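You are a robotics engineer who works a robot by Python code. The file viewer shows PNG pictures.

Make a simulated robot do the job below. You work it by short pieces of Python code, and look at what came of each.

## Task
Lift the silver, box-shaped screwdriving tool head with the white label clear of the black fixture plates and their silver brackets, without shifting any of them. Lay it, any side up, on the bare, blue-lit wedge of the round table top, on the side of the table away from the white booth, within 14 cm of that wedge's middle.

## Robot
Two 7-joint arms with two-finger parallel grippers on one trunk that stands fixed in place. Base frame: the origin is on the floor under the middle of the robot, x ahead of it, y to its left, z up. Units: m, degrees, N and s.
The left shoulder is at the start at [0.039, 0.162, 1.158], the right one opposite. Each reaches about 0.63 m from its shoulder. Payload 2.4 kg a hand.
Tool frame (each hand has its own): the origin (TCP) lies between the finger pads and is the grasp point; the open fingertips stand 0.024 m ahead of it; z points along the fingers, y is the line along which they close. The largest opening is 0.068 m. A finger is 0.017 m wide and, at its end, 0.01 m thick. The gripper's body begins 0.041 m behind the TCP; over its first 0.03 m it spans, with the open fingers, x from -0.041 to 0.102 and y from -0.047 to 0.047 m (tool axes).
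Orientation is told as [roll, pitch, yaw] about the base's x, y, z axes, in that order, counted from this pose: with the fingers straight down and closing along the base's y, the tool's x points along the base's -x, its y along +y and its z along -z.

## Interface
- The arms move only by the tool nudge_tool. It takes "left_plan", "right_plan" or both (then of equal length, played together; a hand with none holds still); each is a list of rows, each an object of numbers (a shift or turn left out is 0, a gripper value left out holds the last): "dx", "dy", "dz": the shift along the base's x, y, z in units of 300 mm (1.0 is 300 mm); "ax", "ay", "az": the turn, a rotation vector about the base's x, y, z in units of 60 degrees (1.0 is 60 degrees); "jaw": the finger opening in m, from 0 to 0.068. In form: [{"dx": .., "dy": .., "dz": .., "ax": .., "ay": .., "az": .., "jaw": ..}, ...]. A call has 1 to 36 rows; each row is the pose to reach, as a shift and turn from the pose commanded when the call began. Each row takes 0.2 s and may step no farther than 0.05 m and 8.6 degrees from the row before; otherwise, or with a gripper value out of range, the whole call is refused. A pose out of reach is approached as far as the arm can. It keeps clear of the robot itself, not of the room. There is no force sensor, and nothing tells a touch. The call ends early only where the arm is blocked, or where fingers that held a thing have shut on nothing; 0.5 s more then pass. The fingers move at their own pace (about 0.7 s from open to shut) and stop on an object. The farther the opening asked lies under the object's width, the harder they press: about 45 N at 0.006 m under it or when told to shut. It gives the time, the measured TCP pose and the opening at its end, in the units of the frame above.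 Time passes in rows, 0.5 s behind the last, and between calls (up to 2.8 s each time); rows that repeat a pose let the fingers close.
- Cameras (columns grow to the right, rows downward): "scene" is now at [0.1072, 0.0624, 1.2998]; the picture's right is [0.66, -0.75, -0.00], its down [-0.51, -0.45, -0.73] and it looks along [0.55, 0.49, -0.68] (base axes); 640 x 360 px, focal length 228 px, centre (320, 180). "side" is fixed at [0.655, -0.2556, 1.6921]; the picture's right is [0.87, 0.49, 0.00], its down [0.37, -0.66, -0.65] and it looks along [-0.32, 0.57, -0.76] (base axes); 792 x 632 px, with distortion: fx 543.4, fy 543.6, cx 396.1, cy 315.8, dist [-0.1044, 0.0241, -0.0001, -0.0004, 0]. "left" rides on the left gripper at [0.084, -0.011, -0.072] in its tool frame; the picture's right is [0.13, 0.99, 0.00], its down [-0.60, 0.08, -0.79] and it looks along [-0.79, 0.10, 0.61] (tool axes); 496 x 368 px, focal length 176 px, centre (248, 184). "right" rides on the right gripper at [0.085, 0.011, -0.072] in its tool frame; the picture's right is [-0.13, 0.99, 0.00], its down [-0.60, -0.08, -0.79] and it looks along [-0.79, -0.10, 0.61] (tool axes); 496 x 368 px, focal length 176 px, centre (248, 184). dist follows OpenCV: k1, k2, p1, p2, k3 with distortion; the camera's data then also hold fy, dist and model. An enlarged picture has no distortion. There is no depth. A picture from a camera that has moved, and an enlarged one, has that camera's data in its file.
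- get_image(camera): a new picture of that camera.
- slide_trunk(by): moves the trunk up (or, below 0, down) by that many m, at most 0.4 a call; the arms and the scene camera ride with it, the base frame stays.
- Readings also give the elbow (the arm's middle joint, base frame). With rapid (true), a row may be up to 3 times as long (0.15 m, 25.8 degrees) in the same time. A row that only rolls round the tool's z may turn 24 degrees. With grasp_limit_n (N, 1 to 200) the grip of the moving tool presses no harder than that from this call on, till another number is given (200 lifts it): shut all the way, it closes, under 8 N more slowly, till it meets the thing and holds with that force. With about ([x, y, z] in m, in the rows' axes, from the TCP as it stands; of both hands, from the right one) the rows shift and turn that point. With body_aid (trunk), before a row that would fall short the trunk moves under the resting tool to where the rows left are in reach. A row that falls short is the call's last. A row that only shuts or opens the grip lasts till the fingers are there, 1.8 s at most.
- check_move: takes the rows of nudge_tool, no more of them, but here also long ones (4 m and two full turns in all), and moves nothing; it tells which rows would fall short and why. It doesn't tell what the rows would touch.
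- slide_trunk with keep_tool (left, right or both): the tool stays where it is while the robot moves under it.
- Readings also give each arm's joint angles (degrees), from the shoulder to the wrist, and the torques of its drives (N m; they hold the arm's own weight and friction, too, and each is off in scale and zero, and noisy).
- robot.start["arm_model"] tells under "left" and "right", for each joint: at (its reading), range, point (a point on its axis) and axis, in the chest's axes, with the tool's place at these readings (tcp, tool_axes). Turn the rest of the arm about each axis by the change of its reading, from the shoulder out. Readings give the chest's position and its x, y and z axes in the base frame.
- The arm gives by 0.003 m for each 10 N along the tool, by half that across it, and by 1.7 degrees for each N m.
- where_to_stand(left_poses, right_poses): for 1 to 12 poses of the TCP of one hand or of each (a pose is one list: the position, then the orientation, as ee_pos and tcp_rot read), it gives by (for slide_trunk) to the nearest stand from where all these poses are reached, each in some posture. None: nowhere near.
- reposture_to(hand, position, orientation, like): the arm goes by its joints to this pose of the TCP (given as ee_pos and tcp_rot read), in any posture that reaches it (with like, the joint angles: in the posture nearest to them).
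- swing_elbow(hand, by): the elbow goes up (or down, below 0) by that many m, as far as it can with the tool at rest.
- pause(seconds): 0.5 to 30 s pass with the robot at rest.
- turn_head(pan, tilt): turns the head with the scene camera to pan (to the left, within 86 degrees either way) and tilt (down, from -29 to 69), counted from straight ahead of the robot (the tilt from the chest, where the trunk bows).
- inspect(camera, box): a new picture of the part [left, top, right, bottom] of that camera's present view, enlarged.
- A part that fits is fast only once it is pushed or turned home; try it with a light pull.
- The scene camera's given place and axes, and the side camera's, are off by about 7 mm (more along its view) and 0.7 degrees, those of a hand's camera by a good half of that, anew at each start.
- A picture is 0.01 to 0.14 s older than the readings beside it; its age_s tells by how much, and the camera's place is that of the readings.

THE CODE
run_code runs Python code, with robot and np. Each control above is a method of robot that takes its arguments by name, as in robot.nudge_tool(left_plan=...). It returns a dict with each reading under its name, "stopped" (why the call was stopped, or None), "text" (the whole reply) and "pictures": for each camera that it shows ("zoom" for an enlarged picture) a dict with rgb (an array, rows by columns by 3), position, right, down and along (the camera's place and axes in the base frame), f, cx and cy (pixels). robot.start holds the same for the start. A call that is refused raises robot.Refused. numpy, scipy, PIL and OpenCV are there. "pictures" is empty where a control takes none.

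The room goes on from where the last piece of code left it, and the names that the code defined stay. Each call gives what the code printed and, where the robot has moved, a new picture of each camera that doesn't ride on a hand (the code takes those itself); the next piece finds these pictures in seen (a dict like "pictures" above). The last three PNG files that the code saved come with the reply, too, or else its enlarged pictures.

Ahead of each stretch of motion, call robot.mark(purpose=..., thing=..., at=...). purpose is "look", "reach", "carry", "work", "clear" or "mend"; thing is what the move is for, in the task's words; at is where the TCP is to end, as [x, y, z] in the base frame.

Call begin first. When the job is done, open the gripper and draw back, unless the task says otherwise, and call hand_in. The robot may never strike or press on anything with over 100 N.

Request:
begin()

```text
The code runs in /workdir/runs/start0.
clock: 0.0
left_ee_pos: [0.241, 0.3641, 1.1816]
left_tcp_rot: [0.1, 0.0, 0.0]
left_grip_width: 0.068
left_joint angles: [23.5, 123.5, -2.8, 99.2, 124.8, -101.5, 6.3]
left_joint torques: [2.43, 6.53, 4.07, -2.15, 0.01, -0.04, 0.09]
left_elbow: [0.0206, 0.361, 1.2901]
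right_ee_pos: [0.3237, 0.0475, 1.2104]
right_tcp_rot: [-0.1, 0.0, 0.0]
right_grip_width: 0.0682
right_joint angles: [121.5, 0.6, -72.4, 67.5, -69.6, 115.2, -104.2]
right_joint torques: [7.01, 0.93, 2.28, -0.95, 0.04, 0.05, 0.03]
right_elbow: [0.2469, -0.14, 1.2727]
trunk travel left (down, up): [-0.372, 0.478]
chest position: [0.0238, 0.0019, 1.1583]
chest axes: [[0.9968, -0.0004, -0.0794], [0.0002, 1.0, -0.0025], [0.0794, 0.0024, 0.9968]]
head pan, tilt: [41.5, 42.4]
at 0 s; pictures: scene, side
```

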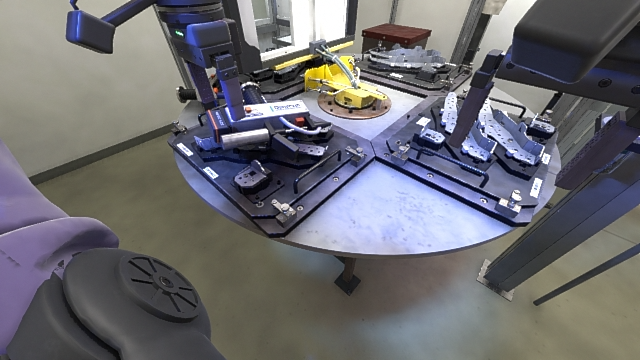

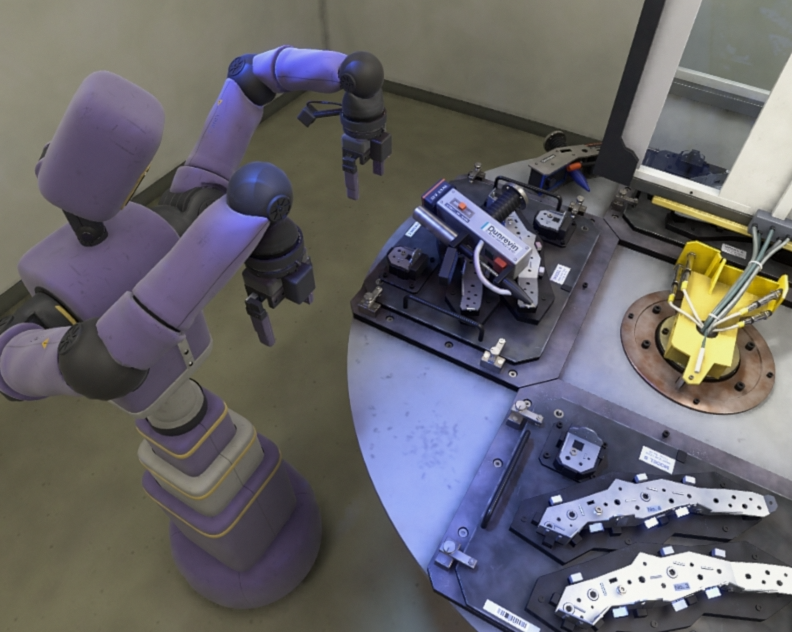

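```python
from PIL import Image
import json
print(robot.start.keys())
for k,v in robot.start['pictures'].items():
    print(k,{a:(b if a!='rgb' else b.shape) for a,b in v.items()})
print(robot.start['arm_model'])
z1=robot.inspect(camera='side',box=[390,160,570,330])
print(z1['text'])
z2=robot.inspect(camera='scene',box=[180,70,350,180])
print(z2['text'])
```

```text
dict_keys(['stopped', 'text', 'clock', 'left_ee_pos', 'left_tcp_rot', 'left_grip_width', 'left_joint angles', 'left_joint torques', 'left_elbow', 'right_ee_pos', 'right_tcp_rot', 'right_grip_width', 'right_joint angles', 'right_joint torques', 'right_elbow', 'trunk travel left (down, up)', 'chest position', 'chest axes', 'head pan, tilt', 'pictures', 'arm_model'])
scene {'position': array([0.1072, 0.0624, 1.2998]), 'right': array([ 6.630e-01, -7.486e-01, -7.000e-04]), 'down': array([-0.508 , -0.4492, -0.735 ]), 'along': array([ 0.55  ,  0.4876, -0.6781]), 'f': 228.5, 'cx': 320.0, 'cy': 180.0, 'age_s': 0.037, 'rgb': (360, 640, 3)}
right {'position': array([0.2399, 0.0586, 1.2805]), 'right': array([ 0.1288,  0.9916, -0.001 ]), 'down': array([ 0.6038, -0.0776,  0.7934]), 'along': array([ 0.7867, -0.1028, -0.6087]), 'f': 176.4, 'cx': 248.0, 'cy': 184.0, 'age_s': 0.019, 'rgb': (368, 496, 3)}
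left {'position': array([0.1566, 0.3537, 1.2537]), 'right': array([-0.1298,  0.9916,  0.0011]), 'down': array([0.6032, 0.0781, 0.7938]), 'along': array([ 0.7869,  0.1037, -0.6083]), 'f': 176.4, 'cx': 248.0, 'cy': 184.0, 'age_s': 0.033, 'rgb': (368, 496, 3)}
side {'position': array([ 0.655 , -0.2556,  1.6921]), 'right': array([0.8695, 0.4939, 0.    ]), 'down': array([ 0.3739, -0.6582, -0.6535]), 'along': array([-0.3228,  0.5682, -0.757 ]), 'f': 543.4, 'cx': 396.1, 'cy': 315.8, 'fy': 543.6, 'dist': array([-1.044e-01,  2.410e-02, -1.000e-04, -4.000e-04,  0.000e+00]), 'model': 'radial', 'age_s': 0.077, 'rgb': (632, 792, 3)}
{'left': {'at': [23.49, 123.53, -2.76, 99.22, 124.76, -101.47, 6.29], 'range': [[-66.0, 170.0], [-23.0, 147.0], [-147.0, 147.0], [2.0, 144.0], [-164.0, 164.0], [-115.0, 115.0], [-172.0, 172.0]], 'point': [[0.0156, 0.0983, 0.0003], [0.0156, 0.1594, 0.0005], [-0.0004, 0.2191, 0.0369], [-0.0132, 0.3592, 0.1315], [0.0524, 0.3732, 0.1659], [0.1957, 0.357, 0.2077], [0.2002, 0.3573, 0.1529]], 'axis': [[0.0002, -1.0, -0.0025], [0.9156, -0.0008, 0.402], [0.2222, -0.8323, -0.5078], [0.2905, 0.5537, -0.7804], [-0.9543, 0.1078, -0.2788], [-0.108, -0.994, -0.0149], [-0.0834, -0.0058, 0.9965]], 'slides': [False, False, False, False, False, False, False], 'tcp': [0.2095, 0.358, 0.0423], 'tool_axes': [[-0.9965, -0.0007, -0.0835], [-0.0011, 1.0, 0.0058], [0.0834, 0.0058, -0.9965]]}, 'right': {'at': [121.53, 0.6, -72.43, 67.54, -69.57, 115.16, -104.16], 'range': [[-66.0, 170.0], [-23.0, 147.0], [-147.0, 147.0], [2.0, 144.0], [-164.0, 164.0], [-115.0, 115.0], [-172.0, 172.0]], 'point': [[0.0156, -0.1039, -0.0002], [0.0156, -0.1651, -0.0003], [0.0766, -0.1659, 0.0374], [0.2151, -0.1429, 0.1324], [0.2503, -0.0908, 0.174], [0.2782, 0.0407, 0.2408], [0.2827, 0.0409, 0.186]], 'axis':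 [[0.0002, -1.0, -0.0025], [0.5261, 0.0022, -0.8504], [0.8504, -0.0116, 0.5261], [-0.5042, -0.304, 0.8083], [0.1858, 0.8759, 0.4453], [-0.9663, 0.245, -0.0788], [0.0822, 0.0037, -0.9966]], 'slides': [False, False, False, False, False, False, False], 'tcp': [0.2918, 0.0413, 0.0754], 'tool_axes': [[-0.9966, 0.0004, -0.0822], [0.0001, 1.0, 0.0037], [0.0822, 0.0037, -0.9966]]}}
3.65 times; it has an f, cx and cy of its own
3.27 times; it has an f, cx and cy of its own
at 0 s; pictures: 002_zoom.png, 003_zoom.png
```

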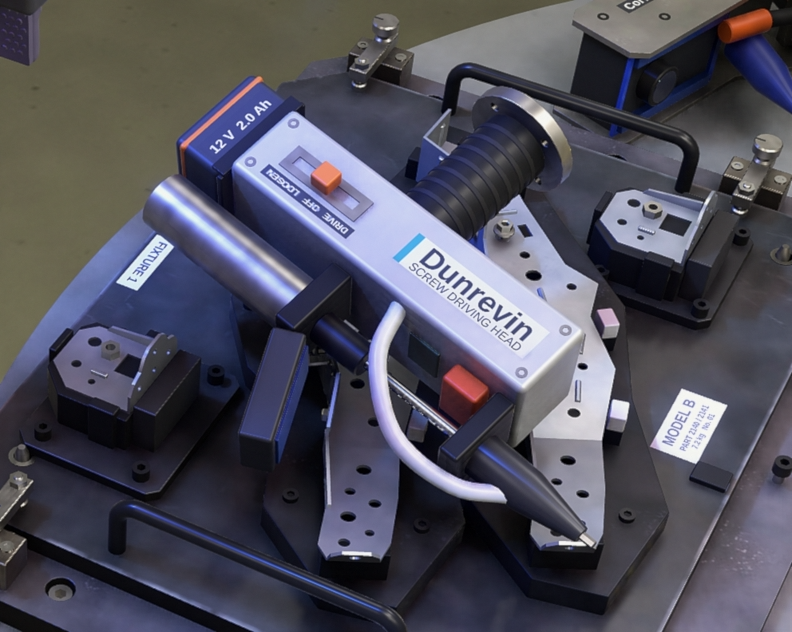

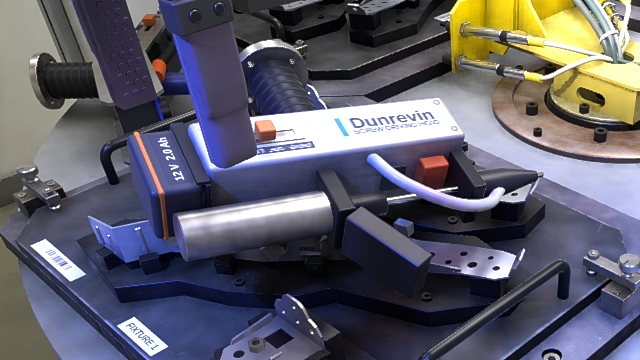

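```python
import cv2
L0=robot.get_image(camera='left')['pictures']['left']
R0=robot.get_image(camera='right')['pictures']['right']
Image.fromarray(L0['rgb']).resize((992,736),Image.LANCZOS).save('L0.png')
Image.fromarray(R0['rgb']).resize((992,736),Image.LANCZOS).save('R0.png')
Z1=z1['pictures']['zoom'];Z2=z2['pictures']['zoom']
for v in (Z1,Z2): print({a:(b if a!='rgb' else b.shape) for a,b in v.items()})
```

```text
{'position': array([ 0.655 , -0.2556,  1.6921]), 'right': array([0.8695, 0.4939, 0.    ]), 'down': array([ 0.3739, -0.6582, -0.6535]), 'along': array([-0.3228,  0.5682, -0.757 ]), 'f': 1984.6, 'cx': 83.3, 'cy': 579.8, 'age_s': 0.077, 'rgb': (632, 792, 3)}
{'position': array([0.1072, 0.0624, 1.2998]), 'right': array([ 6.630e-01, -7.486e-01, -7.000e-04]), 'down': array([-0.508 , -0.4492, -0.735 ]), 'along': array([ 0.55  ,  0.4876, -0.6781]), 'f': 747.9, 'cx': 500.0, 'cy': 360.0, 'age_s': 0.037, 'rgb': (360, 640, 3)}
at 0 s; pictures: L0.png, R0.png
```

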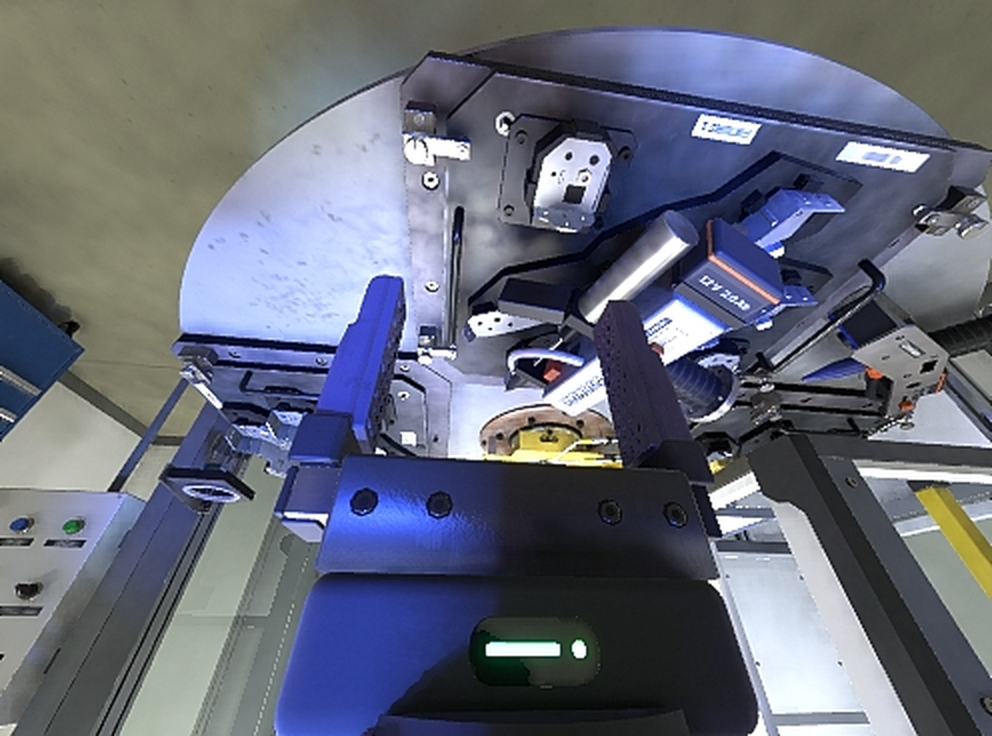

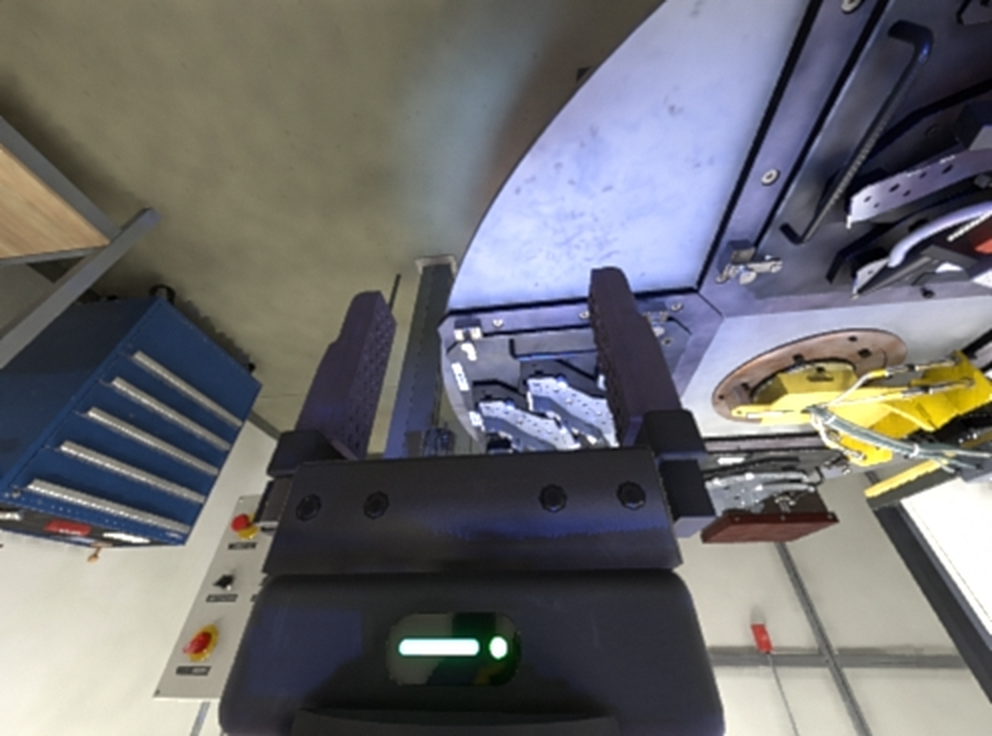

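```python
def ray(p,u,v):
    if 'dist' in p and p.get('dist') is not None:
        K=np.array([[p['f'],0,p['cx']],[0,p['fy'],p['cy']],[0,0,1]])
        x,y=cv2.undistortPoints(np.array([[[u,v]]],float),K,np.array(p['dist']))[0,0]
    else:
        x=(u-p['cx'])/p['f'];y=(v-p['cy'])/p['f']
    d=np.array(p['along'])+x*np.array(p['right'])+y*np.array(p['down'])
    return np.array(p['position']),d/np.linalg.norm(d)
def tri(*obs):
    A=np.zeros((3,3));b=np.zeros(3);rs=[]
    for p,u,v in obs:
        o,d=ray(p,u,v);M=np.eye(3)-np.outer(d,d);A+=M;b+=M@o;rs.append((o,M))
    X=np.linalg.solve(A,b)
    return X,[round(float(np.linalg.norm(M@(X-o))),4) for o,M in rs]
def proj(p,X):
    r=np.array(X)-np.array(p['position'])
    x=r@np.array(p['right'])/(r@np.array(p['along']));y=r@np.array(p['down'])/(r@np.array(p['along']))
    if 'dist' in p and p.get('dist') is not None:
        k1,k2,p1,p2,k3=p['dist'];r2=x*x+y*y;s=1+k1*r2+k2*r2*r2
        x,y=x*s+2*p1*x*y+p2*(r2+2*x*x),y*s+p1*(r2+2*y*y)+2*p2*x*y
    return np.array([p['cx']+p['f']*x,p['cy']+p.get('fy',p['f'])*y]).T
def onz(p,u,v,z):
    o,d=ray(p,u,v);return o+d*(z-o[2])/d[2]
np.set_printoptions(precision=4,suppress=True)
Z3=robot.inspect(camera='left',box=[235,90,405,216])['pictures']['zoom']
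Z4=robot.inspect(camera='scene',box=[225,85,335,147])['pictures']['zoom']
Z5=robot.inspect(camera='side',box=[410,175,545,283])['pictures']['zoom']
Image.fromarray(Z3['rgb']).resize((992,736),Image.LANCZOS).save('Z3.png')
Image.fromarray(Z4['rgb']).resize((1280,720),Image.LANCZOS).save('Z4.png')
Image.fromarray(Z5['rgb']).save('Z5.png')
```

```text
at 0 s; pictures: Z3.png, Z4.png, Z5.png
```

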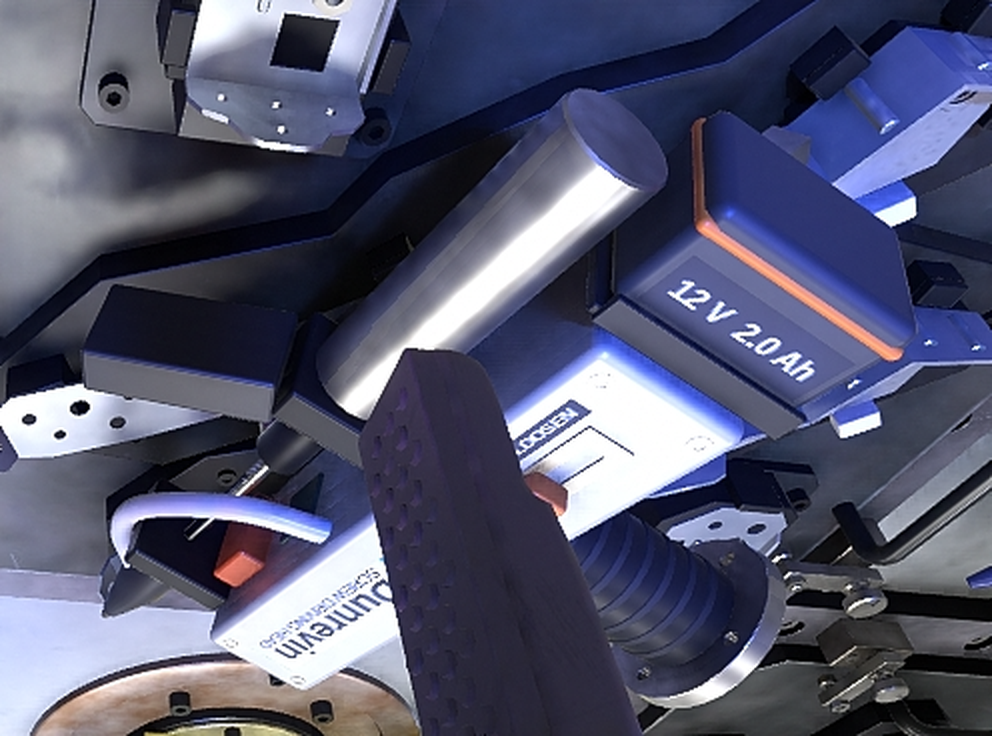

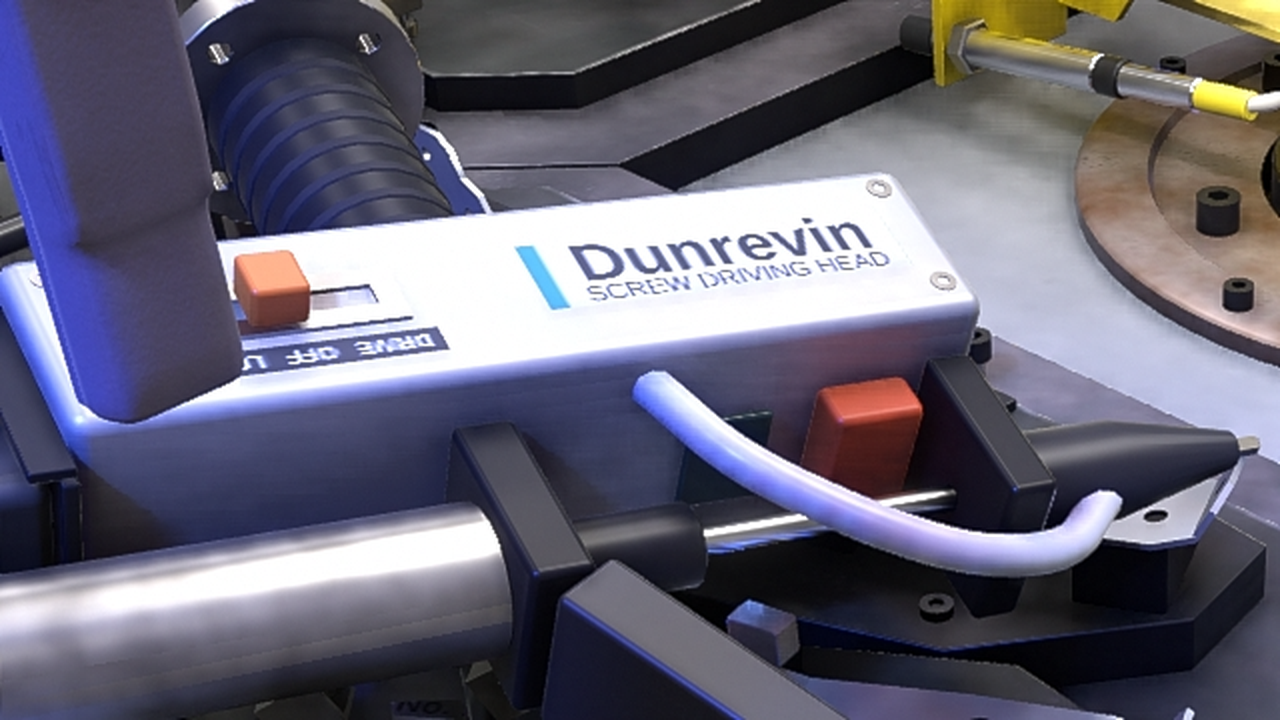

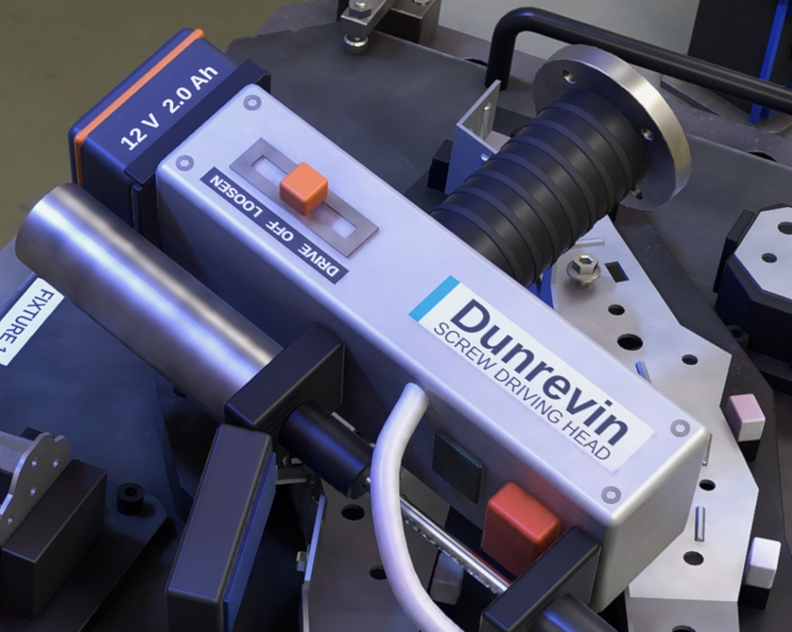

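```python
F={
'A':[(Z5,184,163),(Z3,300,189.5)],
'B':[(Z5,252,102),(Z3,349.5,221.5),(Z4,19,139)],
'C':[(Z5,680,428),(Z4,439.5,93.5),(Z3,149,340)],
'D':[(Z5,611,495),(Z4,471.5,140.5),(Z3,115.5,321.5)],
'tip':[(Z1,593,544),(Z4,628,222)],
'cyan_near':[(Z5,409,314),(Z4,276,154.5)],
'cyan_far':[(Z5,450,275),(Z4,258,124)],
'switch':[(Z5,304,181),(Z4,136,136)],
}
P={}
for k,o in F.items():
    X,e=tri(*o);P[k]=X;print(k,X,e)
    if len(o)==3:
        for i,j in((0,1),(0,2),(1,2)):print('    ',i,j,*tri(o[i],o[j]))
```

```text
A [0.3194 0.5095 1.0596] [0.0006, 0.0006]
B [0.3304 0.5376 1.0699] [0.0011, 0.0023, 0.0026]
     0 1 [0.3291 0.5391 1.0689] [0.0009, 0.0009]
     0 2 [0.3311 0.5334 1.072 ] [0.0002, 0.0002]
     1 2 [0.3357 0.5453 1.065 ] [0.0016, 0.0016]
C [0.504  0.4863 1.0446] [0.002, 0.0039, 0.0034]
     0 1 [0.5035 0.4806 1.0482] [0.0003, 0.0003]
     0 2 [0.5024 0.4884 1.0428] [0.0015, 0.0015]
     1 2 [0.5149 0.4939 1.0388] [0.0021, 0.0021]
D [0.4944 0.4574 1.0352] [0.0019, 0.0036, 0.0032]
     0 1 [0.4939 0.4521 1.0387] [0.0001, 0.0001]
     0 2 [0.4928 0.4593 1.0337] [0.0013, 0.0013]
     1 2 [0.5042 0.4635 1.0296] [0.0018, 0.0018]
tip [0.5548 0.4112 0.9891] [0.0, 0.0]
cyan_near [0.4118 0.4828 1.0527] [0.0003, 0.0003]
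cyan_far [0.4175 0.4999 1.0584] [0.0003, 0.0003]
switch [0.3635 0.5044 1.0712] [0.0006, 0.0006]
at 0 s; pictures: none, as the robot has not moved
```

```python
W1=robot.inspect(camera='side',box=[310,290,700,600])['pictures']['zoom']
W2=robot.inspect(camera='scene',box=[250,120,560,294])['pictures']['zoom']
W3=robot.inspect(camera='right',box=[200,0,450,186])['pictures']['zoom']
Image.fromarray(W1['rgb']).resize((1584,1264),Image.LANCZOS).save('W1.png')
Image.fromarray(W2['rgb']).resize((1280,720),Image.LANCZOS).save('W2.png')
Image.fromarray(W3['rgb']).resize((992,736),Image.LANCZOS).save('W3.png')
```

```text
at 0 s; pictures: W1.png, W2.png, W3.png
```

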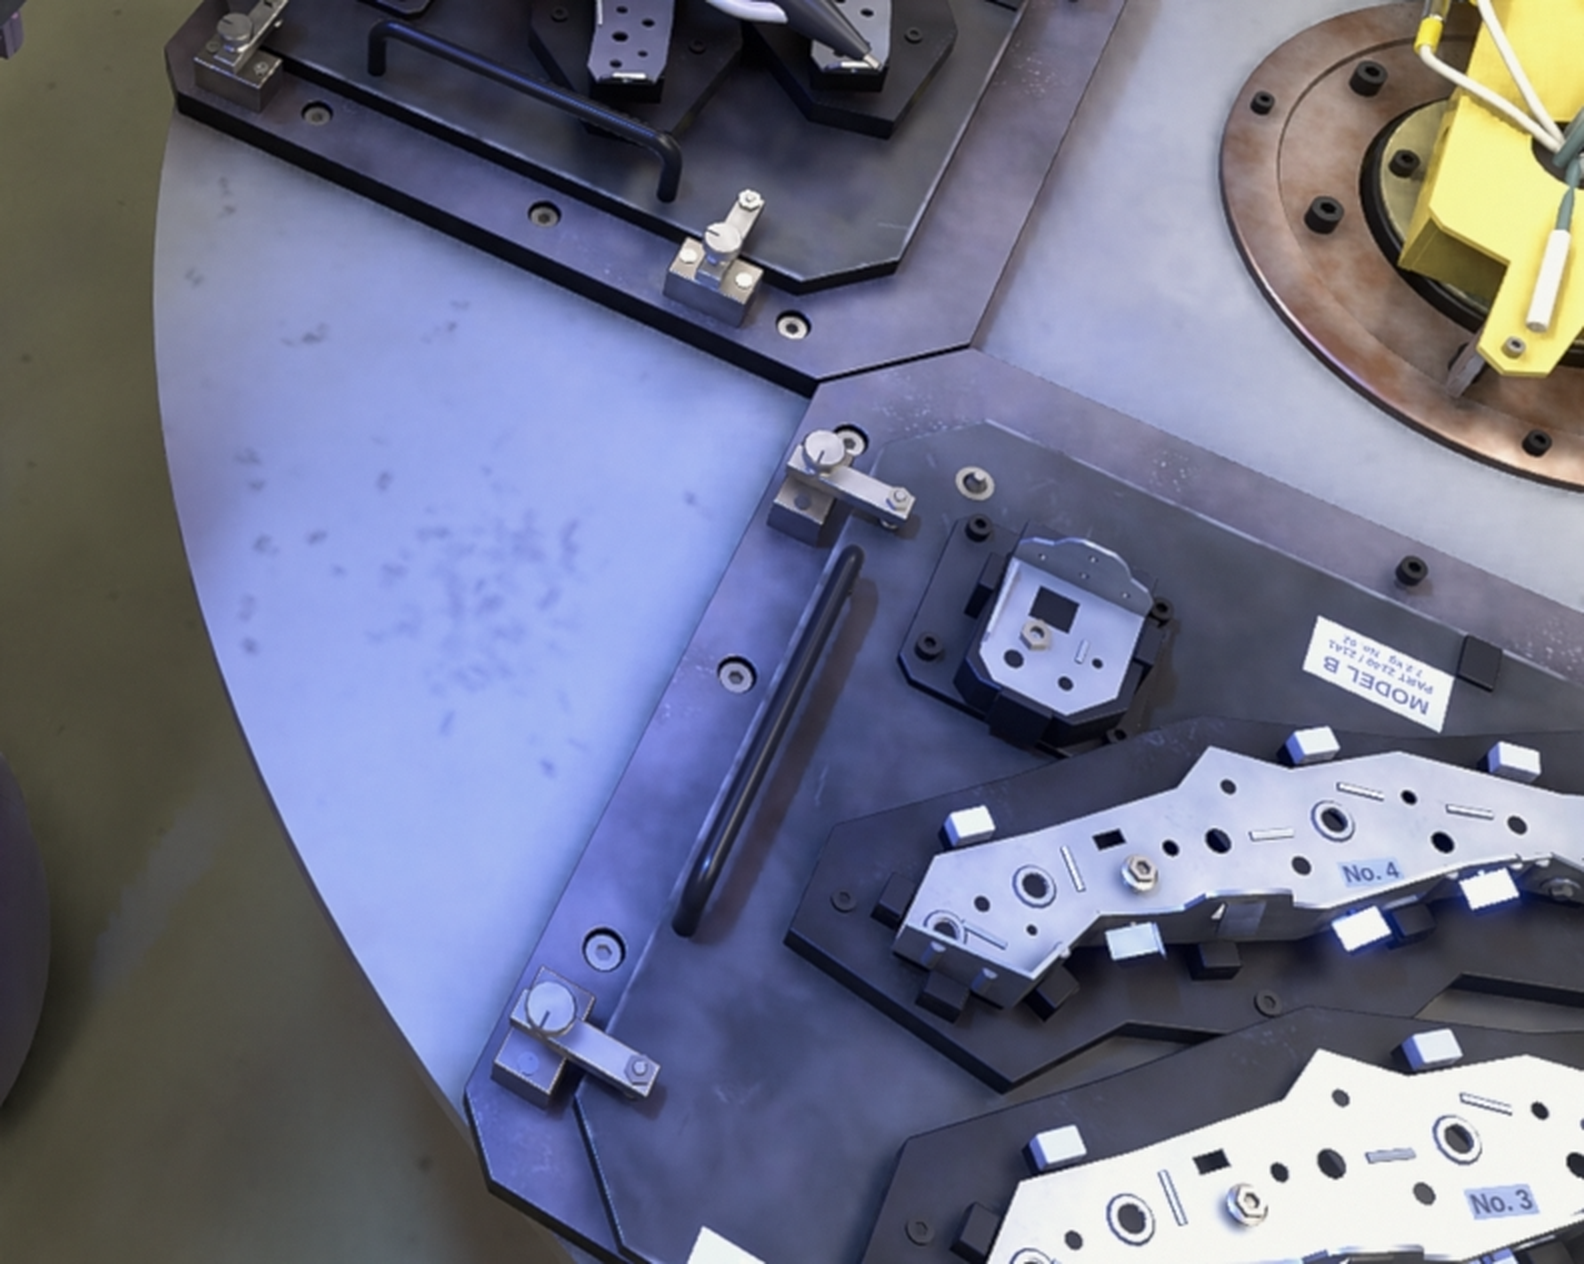

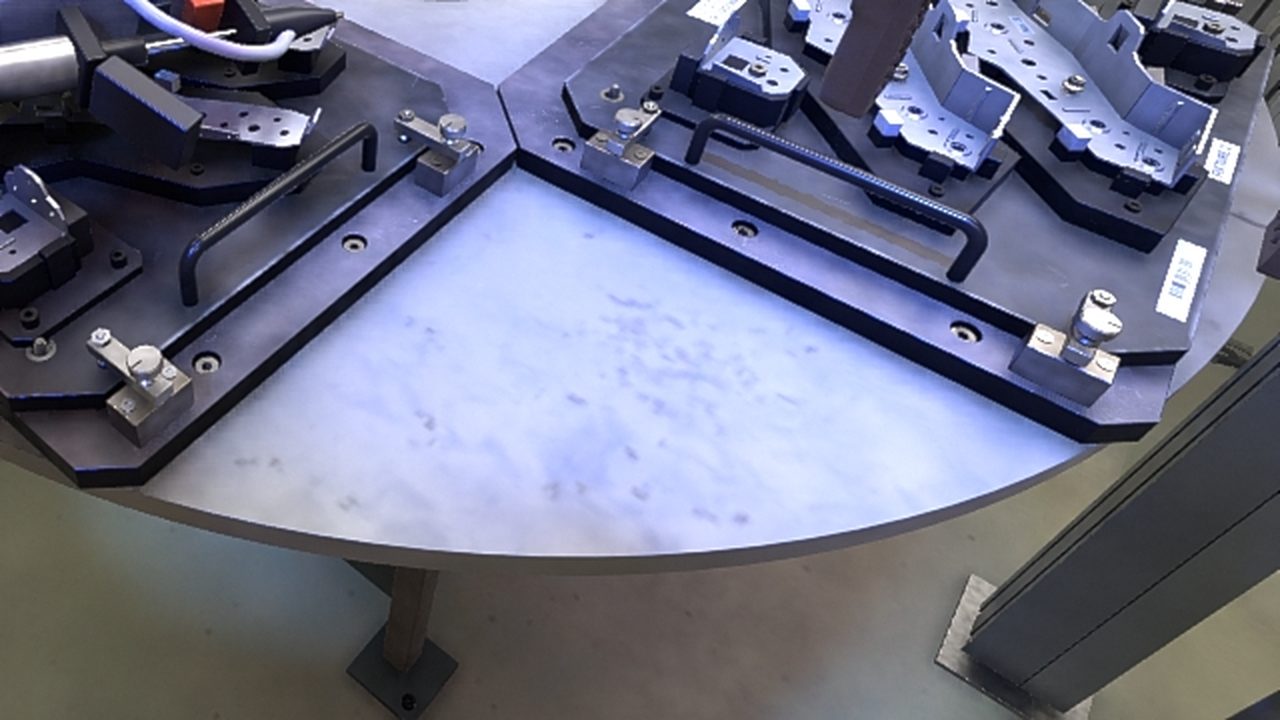

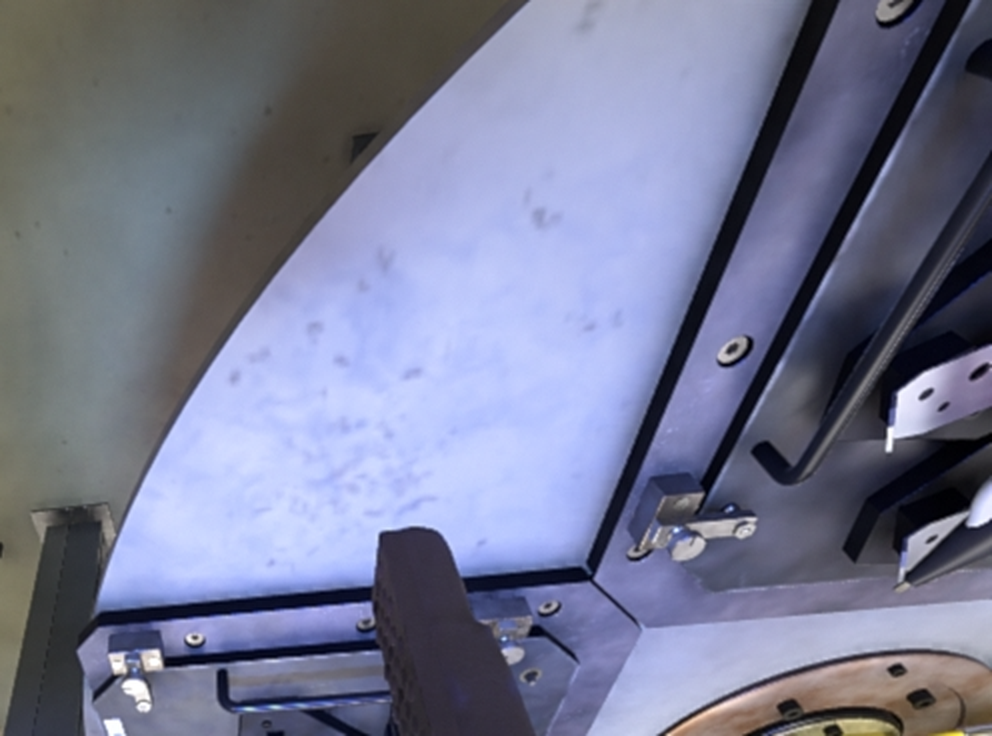

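```python
W4=robot.inspect(camera='left',box=[80,20,320,198])['pictures']['zoom']
Image.fromarray(W4['rgb']).resize((992,736),Image.LANCZOS).save('W4.png')
Image.fromarray(Z1['rgb']).resize((1584,1264),Image.LANCZOS).save('Z1.png')
Image.fromarray(Z2['rgb']).resize((1280,720),Image.LANCZOS).save('Z2.png')
```

```text
at 0 s; pictures: W4.png, Z1.png, Z2.png
```

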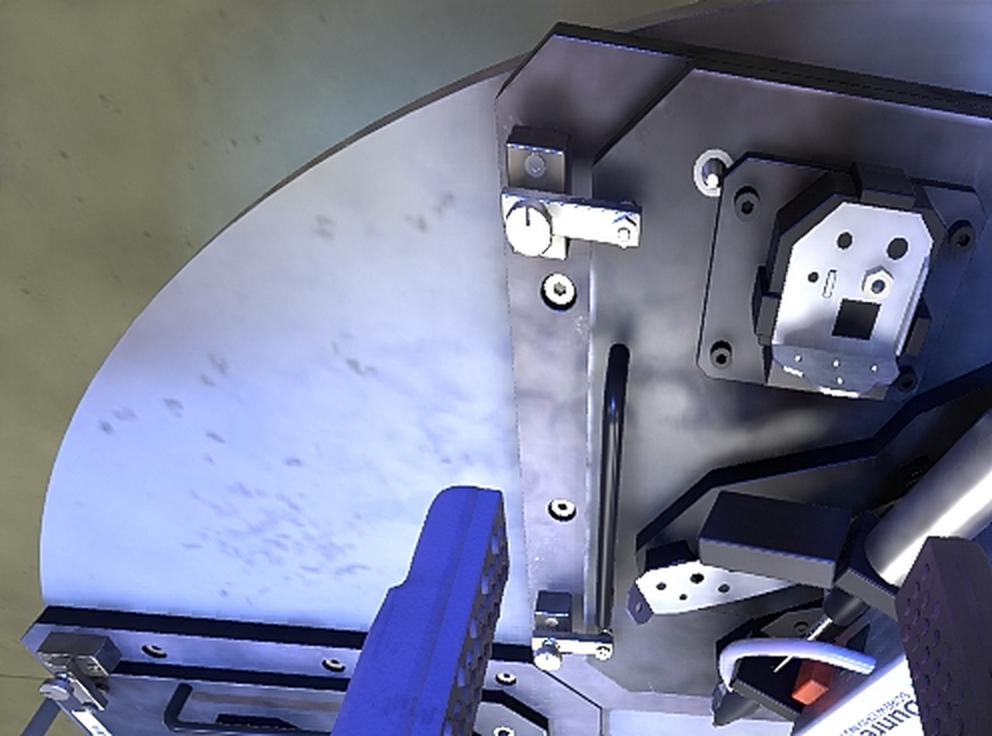

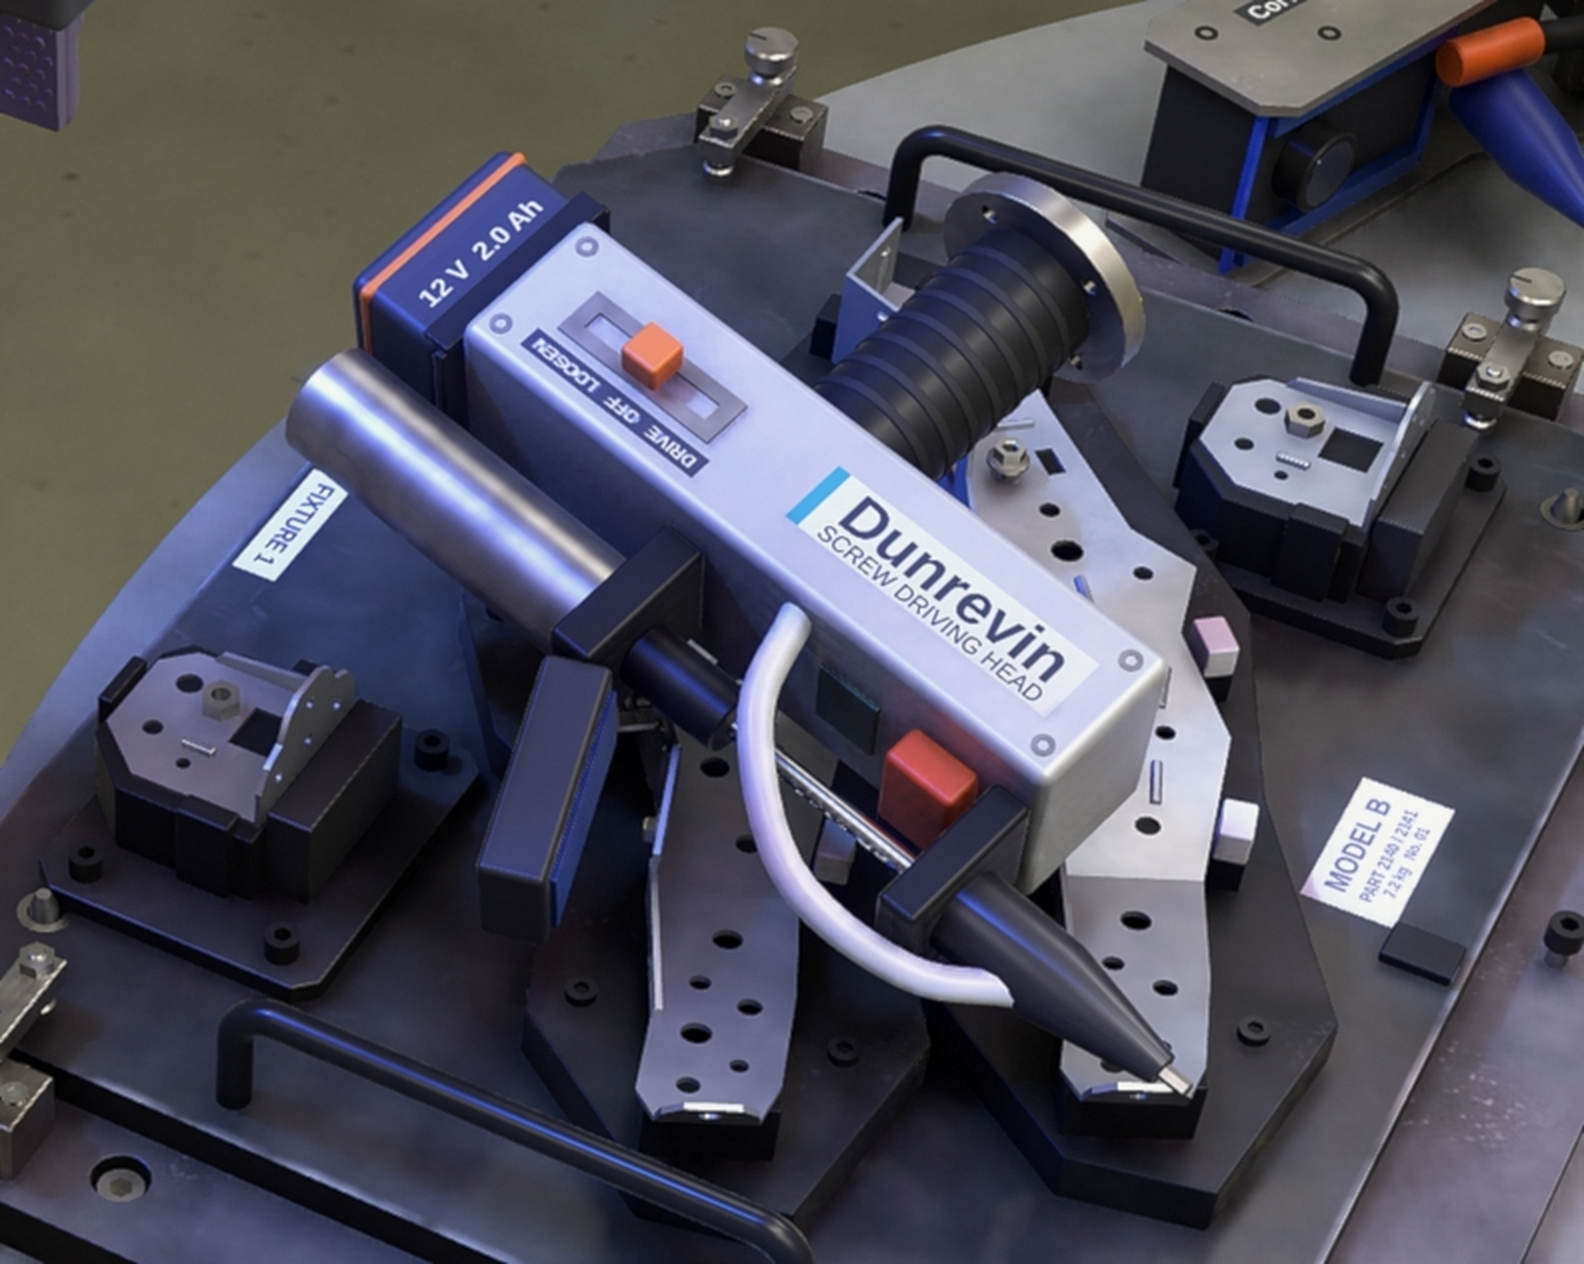

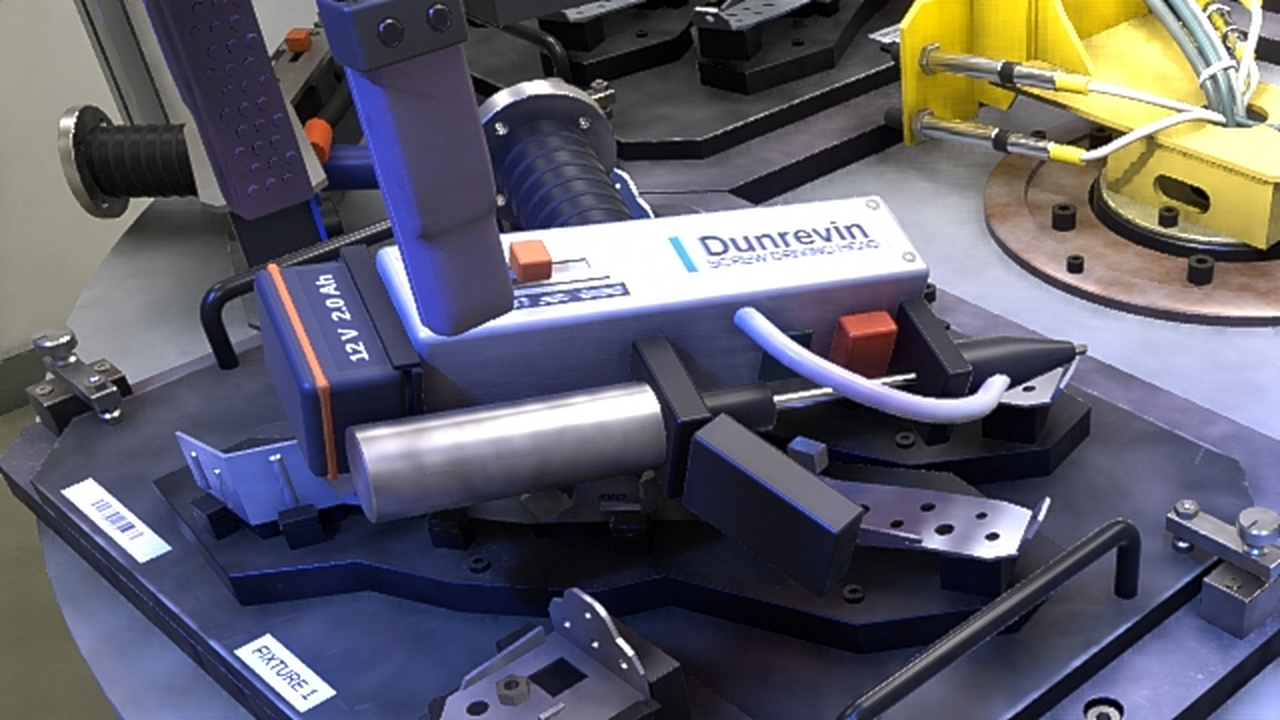

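```python
from scipy.optimize import least_squares
from scipy.spatial.transform import Rotation as Rot
pics={'Z1':(Z1,'side',2),'Z5':(Z5,'side',1),'W1':(W1,'side',2),'Z2':(Z2,'scene',2),'Z4':(Z4,'scene',2),'W2':(W2,'scene',2),'Z3':(Z3,'left',2),'W4':(W4,'left',2),'W3':(W3,'right',2)}
OB={
'A':[('Z5',184,163),('Z3',600,379)],
'B':[('Z5',252,102),('Z3',699,443)],
'C':[('Z5',680,428),('Z4',879,187),('Z3',298,680)],
'D':[('Z5',611,495),('Z4',943,281),('Z3',231,643)],
'tip':[('Z1',1187,1088),('Z4',1256,444)],
'cyan_near':[('Z5',409,314),('Z4',552,309)],
'cyan_far':[('Z5',450,275),('Z4',516,248)],
'apex':[('W1',818,381),('W2',517,149),('W3',592,578)],
'junc':[('W1',971,346),('W2',497,90),('W3',640,627),('W4',603,708)],
'sLm':[('W1',544,215),('W2',354,244),('W3',734,350),('W4',562,508)],
'sLn':[('W1',316,114),('W2',205,364),('W4',560,290)],
'sRi':[('W1',850,442),('W2',562,146),('W3',549,607),('W4',506,678)],
'sRm':[('W1',736,677),('W2',744,230),('W3',366,624),('W4',334,663)],
'sRo':[('W1',603,952),('W2',963,333),('W3',195,639),('W4',154,650)],
'kLi':[('W1',722,238),('W2',452,122),('W3',688,546),('W4',547,658)],
'nLi':[('W1',749,198),('W2',405,116),('W3',745,529),('W4',604,652)],
'kLn':[('W1',234,27),('W2',145,359),('W4',527,231)],
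'kRo':[('W1',549,1006),('W2',1100,321),('W3',135,686),('W4',55,692)],
'st1':[('W1',690,498),('W2',588,236),('W3',481,543)],
'st2':[('W1',548,768),('W2',811,350),('W3',273,563)],
'st3':[('W1',249,646),('W2',741,518),('W3',235,377),('W4',106,428)],
'st4':[('W1',384,481),('W2',576,399),('W3',412,373),('W4',294,462)],
'st5':[('W1',316,538),('W2',634,459),('W3',341,361),('W4',215,437)],
'nutS':[('Z1',221,694),('Z2',512,686),('W4',878,286)],
'holeS':[('Z1',189,683),('Z2',477,708),('W4',898,247)],
'hole1':[('Z1',696,1033),('Z2',944,529),('W4',697,578)],
'knobFar':[('Z1',771,44),('Z2',54,340)],
'fl1':[('Z5',569,76),('Z4',219,53),('Z3',729,560)],
'fl2':[('Z5',647,134),('Z4',369,43),('Z3',730,638)],
}
cams=['side','scene','left','right']
def adj(p,c):
    R=Rot.from_rotvec(c[3:]).as_matrix();q=dict(p)
    q['position']=np.array(p['position'])+c[:3]
    for a in('right','down','along'):q[a]=R@np.array(p[a])
    return q
names=list(OB)
X0=np.array([tri(*[(pics[n][0],u/pics[n][2],v/pics[n][2]) for n,u,v in OB[k]])[0] for k in names])
sig={'side':(0.005,0.5),'scene':(0.005,0.5),'left':(0.0028,0.3),'right':(0.0028,0.3)}
def res(x,show=False):
    C=x[:24].reshape(4,6);X=x[24:].reshape(-1,3);r=[]
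    ap={n:adj(p,C[cams.index(c)]) for n,(p,c,s) in pics.items()}
    for k,Xi in zip(names,X):
        for n,u,v in OB[k]:
            s=pics[n][2];e=(proj(ap[n],Xi)-np.array([u,v])/s)/0.6
            if show and np.linalg.norm(e)>2:print(k,n,e)
            r+=list(e)
    for c,Ci in zip(cams,C):
        r+=list(Ci[:3]/sig[c][0])+list(np.degrees(Ci[3:])/sig[c][1])
    D=dict(zip(names,X))
    for g in(['st1','st2','st3','st4','st5'],['sLm','sLn','sRi','sRm','sRo'],['kLi','kLn','kRo','knobFar'],['apex','junc']):
        z=np.array([D[k][2] for k in g]);r+=list((z-z.mean())/0.0007)
    return np.array(r)
sol=least_squares(res,np.r_[np.zeros(24),X0.ravel()],loss='soft_l1',x_scale=0.01)
res(sol.x,True)
CA=dict(zip(cams,sol.x[:24].reshape(4,6)))
for c in cams:print(c,CA[c][:3],np.degrees(CA[c][3:]))
P=dict(zip(names,sol.x[24:].reshape(-1,3)))
for k in names:print(k,P[k])
AP={n:adj(p,CA[c]) for n,(p,c,s) in pics.items()}
print(np.linalg.norm(P['A']-P['B']),np.linalg.norm(P['C']-P['D']),np.linalg.norm(P['A']-P['D']),np.linalg.norm(P['C']-P['B']))
```

```text
junc W2 [-1.088 -2.191]
kLi W4 [1.2643 1.7662]
st5 W2 [-1.2416 -4.0769]
fl1 Z3 [ 0.8596 61.2429]
fl2 Z4 [-0.9684  2.4645]
fl2 Z3 [-71.8194  24.4637]
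side [-0.0033 -0.002   0.0075] [-0.1925 -0.35    0.1338]
scene [-0.0006  0.0023  0.0065] [-0.619   0.6861  0.3216]
left [-0.001  -0.0028 -0.0015] [ 0.1133 -0.0749 -0.102 ]
right [ 0.0028  0.0026 -0.0013] [ 0.22   -0.1667 -0.0137]
A [0.3175 0.5057 1.061 ]
B [0.3272 0.535  1.0701]
C [0.5006 0.4857 1.0436]
D [0.4909 0.4568 1.0343]
tip [0.5531 0.4165 0.9832]
cyan_near [0.4078 0.4869 1.049 ]
cyan_far [0.4136 0.5043 1.0546]
apex [0.5862 0.2888 0.916 ]
junc [0.6393 0.3395 0.9159]
sLm [0.4401 0.3114 0.9161]
sLn [0.3157 0.312  0.916 ]
sRi [0.6096 0.2669 0.9159]
sRm [0.6091 0.1413 0.9158]
sRo [0.6084 0.0175 0.9156]
kLi [0.5258 0.306  0.9616]
nLi [0.526  0.3407 0.9513]
kLn [0.2742 0.3059 0.9621]
kRo [ 0.6027 -0.0241  0.9613]
st1 [0.5589 0.2158 0.9001]
st2 [0.5585 0.0766 0.8997]
st3 [0.429  0.0622 0.8999]
st4 [0.4395 0.1572 0.8998]
st5 [0.4279 0.1184 0.8997]
nutS [0.2748 0.4372 0.9665]
holeS [0.2626 0.4415 0.9617]
hole1 [0.4375 0.3898 0.9654]
knobFar [0.2762 0.7975 0.9611]
fl1 [0.4122 0.602  1.069 ]
fl2 [0.4444 0.593  1.0635]
0.032253020166544605 0.03190398263643263 0.18216165692046773 0.18215575355967806
at 0 s; pictures: none, as the robot has not moved
```

```python
OB['fl1']=[('Z5',569,76),('Z4',219,53),('Z3',730,638)]
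OB['fl2']=[('Z5',647,134),('Z4',369,43),('Z3',641,675)]
OB['st5']=[('W1',316,538),('W3',341,361),('W4',215,437)]
sol=least_squares(res,sol.x,loss='soft_l1',x_scale=0.01)
res(sol.x,True)
CA=dict(zip(cams,sol.x[:24].reshape(4,6)))
for c in cams:print(c,CA[c][:3],np.degrees(CA[c][3:]))
P=dict(zip(names,sol.x[24:].reshape(-1,3)))
AP={n:adj(p,CA[c]) for n,(p,c,s) in pics.items()}
def T(*o):return tri(*[(AP[n],u/pics[n][2],v/pics[n][2]) for n,u,v in o])
def Zp(n,u,v,z):return onz(AP[n],u/pics[n][2],v/pics[n][2],z)
O=(P['A']+P['B']+P['C']+P['D'])/4
ex=P['C']+P['D']-P['A']-P['B'];ex/=np.linalg.norm(ex)
ey=P['B']+P['C']-P['A']-P['D'];ey-=ex*(ey@ex);ey/=np.linalg.norm(ey)
ez=np.cross(ex,ey);RO=np.c_[ex,ey,ez]
print(O,RO,sep='\n')
loc=lambda X:RO.T@(X-O)
for k in['A','B','C','D','tip','cyan_near','cyan_far','fl1','fl2']:print(k,P[k],loc(P[k]))
print('table',P['st1'],P['st3'],P['apex'])
G={'switch top':[('Z5',304,181),('Z4',272,272)],
'hose root':[('Z5',415,392),('Z4',652,383),('Z3',330,530)],
'red top rear outer':[('Z5',489,510),('Z4',832,395)],
'red top front outer':[('Z5',538,545),('Z4',920,408)],
'brk1 rear inner':[('Z5',316,323),('Z4',455,430)],
'brk1 front inner':[('Z5',343,345),('Z4',512,423)],
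'brk1 rear outer':[('Z5',227,405),('Z4',535,575)],
'cam outer rear top':[('Z1',480,868),('Z2',838,530),('Z3',84,350)],
'cam outer front top':[('Z1',546,884),('Z2',862,508),('Z3',86,387)],
'cam outer rear bot':[('Z1',482,930),('Z2',822,594),('Z3',112,286)],
'cyl end':[('Z2',360,474),('Z3',615,140)],
'batt orange near top':[('Z1',366,294),('Z2',323,385),('Z3',703,226)],
'batt orange far top':[('Z1',522,157),('Z2',273,266),('Z3',898,355)],
'batt orange near bot':[('Z2',333,478),('Z3',699,120)],
'hose end':[('Z1',1008,992),('Z2',1000,383)],
}
for k,o in G.items():
    X,e=T(*o);print(k,X,loc(X),e)
rim=np.array([Zp('W1',u,v,0.9) for u,v in[(172,125),(156,220),(154,300),(163,420),(190,570),(245,745),(330,905),(460,1115)]])
print(rim)
rim2=np.array([Zp('W2',u,v,0.9) for u,v in[(145,492),(300,532),(450,551),(600,556),(750,545),(900,516),(1080,448)]])
print(rim2)
print(Zp('W2',150,483,.9),Zp('W2',517,166,.9),Zp('W2',1083,443,.9))
```

```text
junc W1 [-0.2433  2.0811]
junc W2 [-1.2253 -2.2025]
kLi W4 [0.8508 2.0402]
side [-0.0048 -0.003   0.0056] [-0.0602 -0.3998  0.1468]
scene [-0.0003  0.0016  0.0068] [-0.565  0.748  0.363]
left [-0.0009 -0.002  -0.0017] [-0.0773 -0.0393 -0.0959]
right [ 0.0028  0.0028 -0.001 ] [ 0.1964 -0.1343  0.0069]
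[0.4083 0.4953 1.0525]
[[ 0.9519  0.3016  0.0535]
 [-0.2701  0.9089 -0.3176]
 [-0.1444  0.2879  0.9467]]
A [0.3168 0.5052 1.0611] [-0.091  -0.0161  0.    ]
B [0.3265 0.5345 1.0703] [-0.091   0.0161 -0.    ]
C [0.4997 0.4852 1.044 ] [0.091  0.0159 0.    ]
D [0.4901 0.4562 1.0348] [ 0.0911 -0.0159 -0.    ]
tip [0.5523 0.416  0.9839] [ 0.1684 -0.0484 -0.0321]
cyan_near [0.4072 0.486  1.0497] [ 0.0019 -0.0096  0.0002]
cyan_far [0.4129 0.5034 1.0554] [0.0019 0.0096 0.0004]
fl1 [0.4115 0.6009 1.0701] [-0.028   0.102  -0.0168]
fl2 [0.4439 0.5909 1.0653] [ 0.0062  0.1013 -0.0164]
table [0.5582 0.2157 0.9007] [0.4286 0.0621 0.9005] [0.5855 0.2886 0.9165]
switch top [0.3585 0.5068 1.069 ] [-0.0529  0.0001  0.0093] [0.0001, 0.0001]
hose root [0.4184 0.4722 1.0329] [ 0.0187 -0.0236 -0.0107] [0.0008, 0.0011, 0.0011]
red top rear outer [0.4545 0.4523 1.0198] [ 0.0604 -0.0346 -0.0149] [0.0039, 0.0039]
red top front outer [0.4733 0.4474 1.0135] [ 0.0805 -0.0352 -0.0182] [0.0008, 0.0008]
brk1 rear inner [0.3775 0.4833 1.0355] [-0.0236 -0.0251 -0.0139] [0.0002, 0.0002]
brk1 front inner [0.3889 0.4798 1.0337] [-0.0115 -0.0253 -0.014 ] [0.0001, 0.0001]
brk1 rear outer [0.3649 0.4457 1.0235] [-0.0237 -0.0665 -0.0141] [0.0001, 0.0001]
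cam outer rear top [0.3777 0.3826 1.0006] [ 0.0089 -0.1266 -0.0151] [0.0004, 0.0008, 0.0006]
cam outer front top [0.3937 0.3861 1.    ] [ 0.0232 -0.1188 -0.0158] [0.0003, 0.0005, 0.0003]
cam outer rear bot [0.3758 0.3921 0.9689] [ 0.009  -0.1277 -0.0481] [0.0004, 0.0006, 0.0004]
cyl end [0.2728 0.4957 1.0265] [-0.1253 -0.048  -0.032 ] [0.0003, 0.0003]
batt orange near top [0.2762 0.5094 1.0527] [-0.1296 -0.0269 -0.0114] [0.0005, 0.0001, 0.0006]
batt orange far top [0.2938 0.5633 1.0689] [-0.1297  0.032  -0.0123] [0.0005, 0.0004, 0.0006]
batt orange near bot [0.2735 0.5232 1.0116] [-0.1299 -0.0271 -0.0548] [0.0003, 0.0003]
hose end [0.5036 0.4208 0.9872] [ 0.1203 -0.0578 -0.0331] [0.0003, 0.0003]
[[ 0.2498  0.2815  0.9   ]
 [ 0.2753  0.2277  0.9   ]
 [ 0.3     0.188   0.9   ]
 [ 0.339   0.1355  0.9   ]
 [ 0.3889  0.0793  0.9   ]
 [ 0.4491  0.0252  0.9   ]
 [ 0.5099 -0.0126  0.9   ]
 [ 0.5869 -0.0536  0.9   ]]
[[ 0.2477  0.2864  0.9   ]
 [ 0.2822  0.2152  0.9   ]
 [ 0.3216  0.1565  0.9   ]
 [ 0.366   0.1031  0.9   ]
 [ 0.418   0.0534  0.9   ]
 [ 0.4809  0.0059  0.9   ]
 [ 0.583  -0.0501  0.9   ]]
[0.2527 0.2883 0.9   ] [0.5896 0.2874 0.9   ] [ 0.5875 -0.0505  0.9   ]
at 0 s; pictures: none, as the robot has not moved
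```

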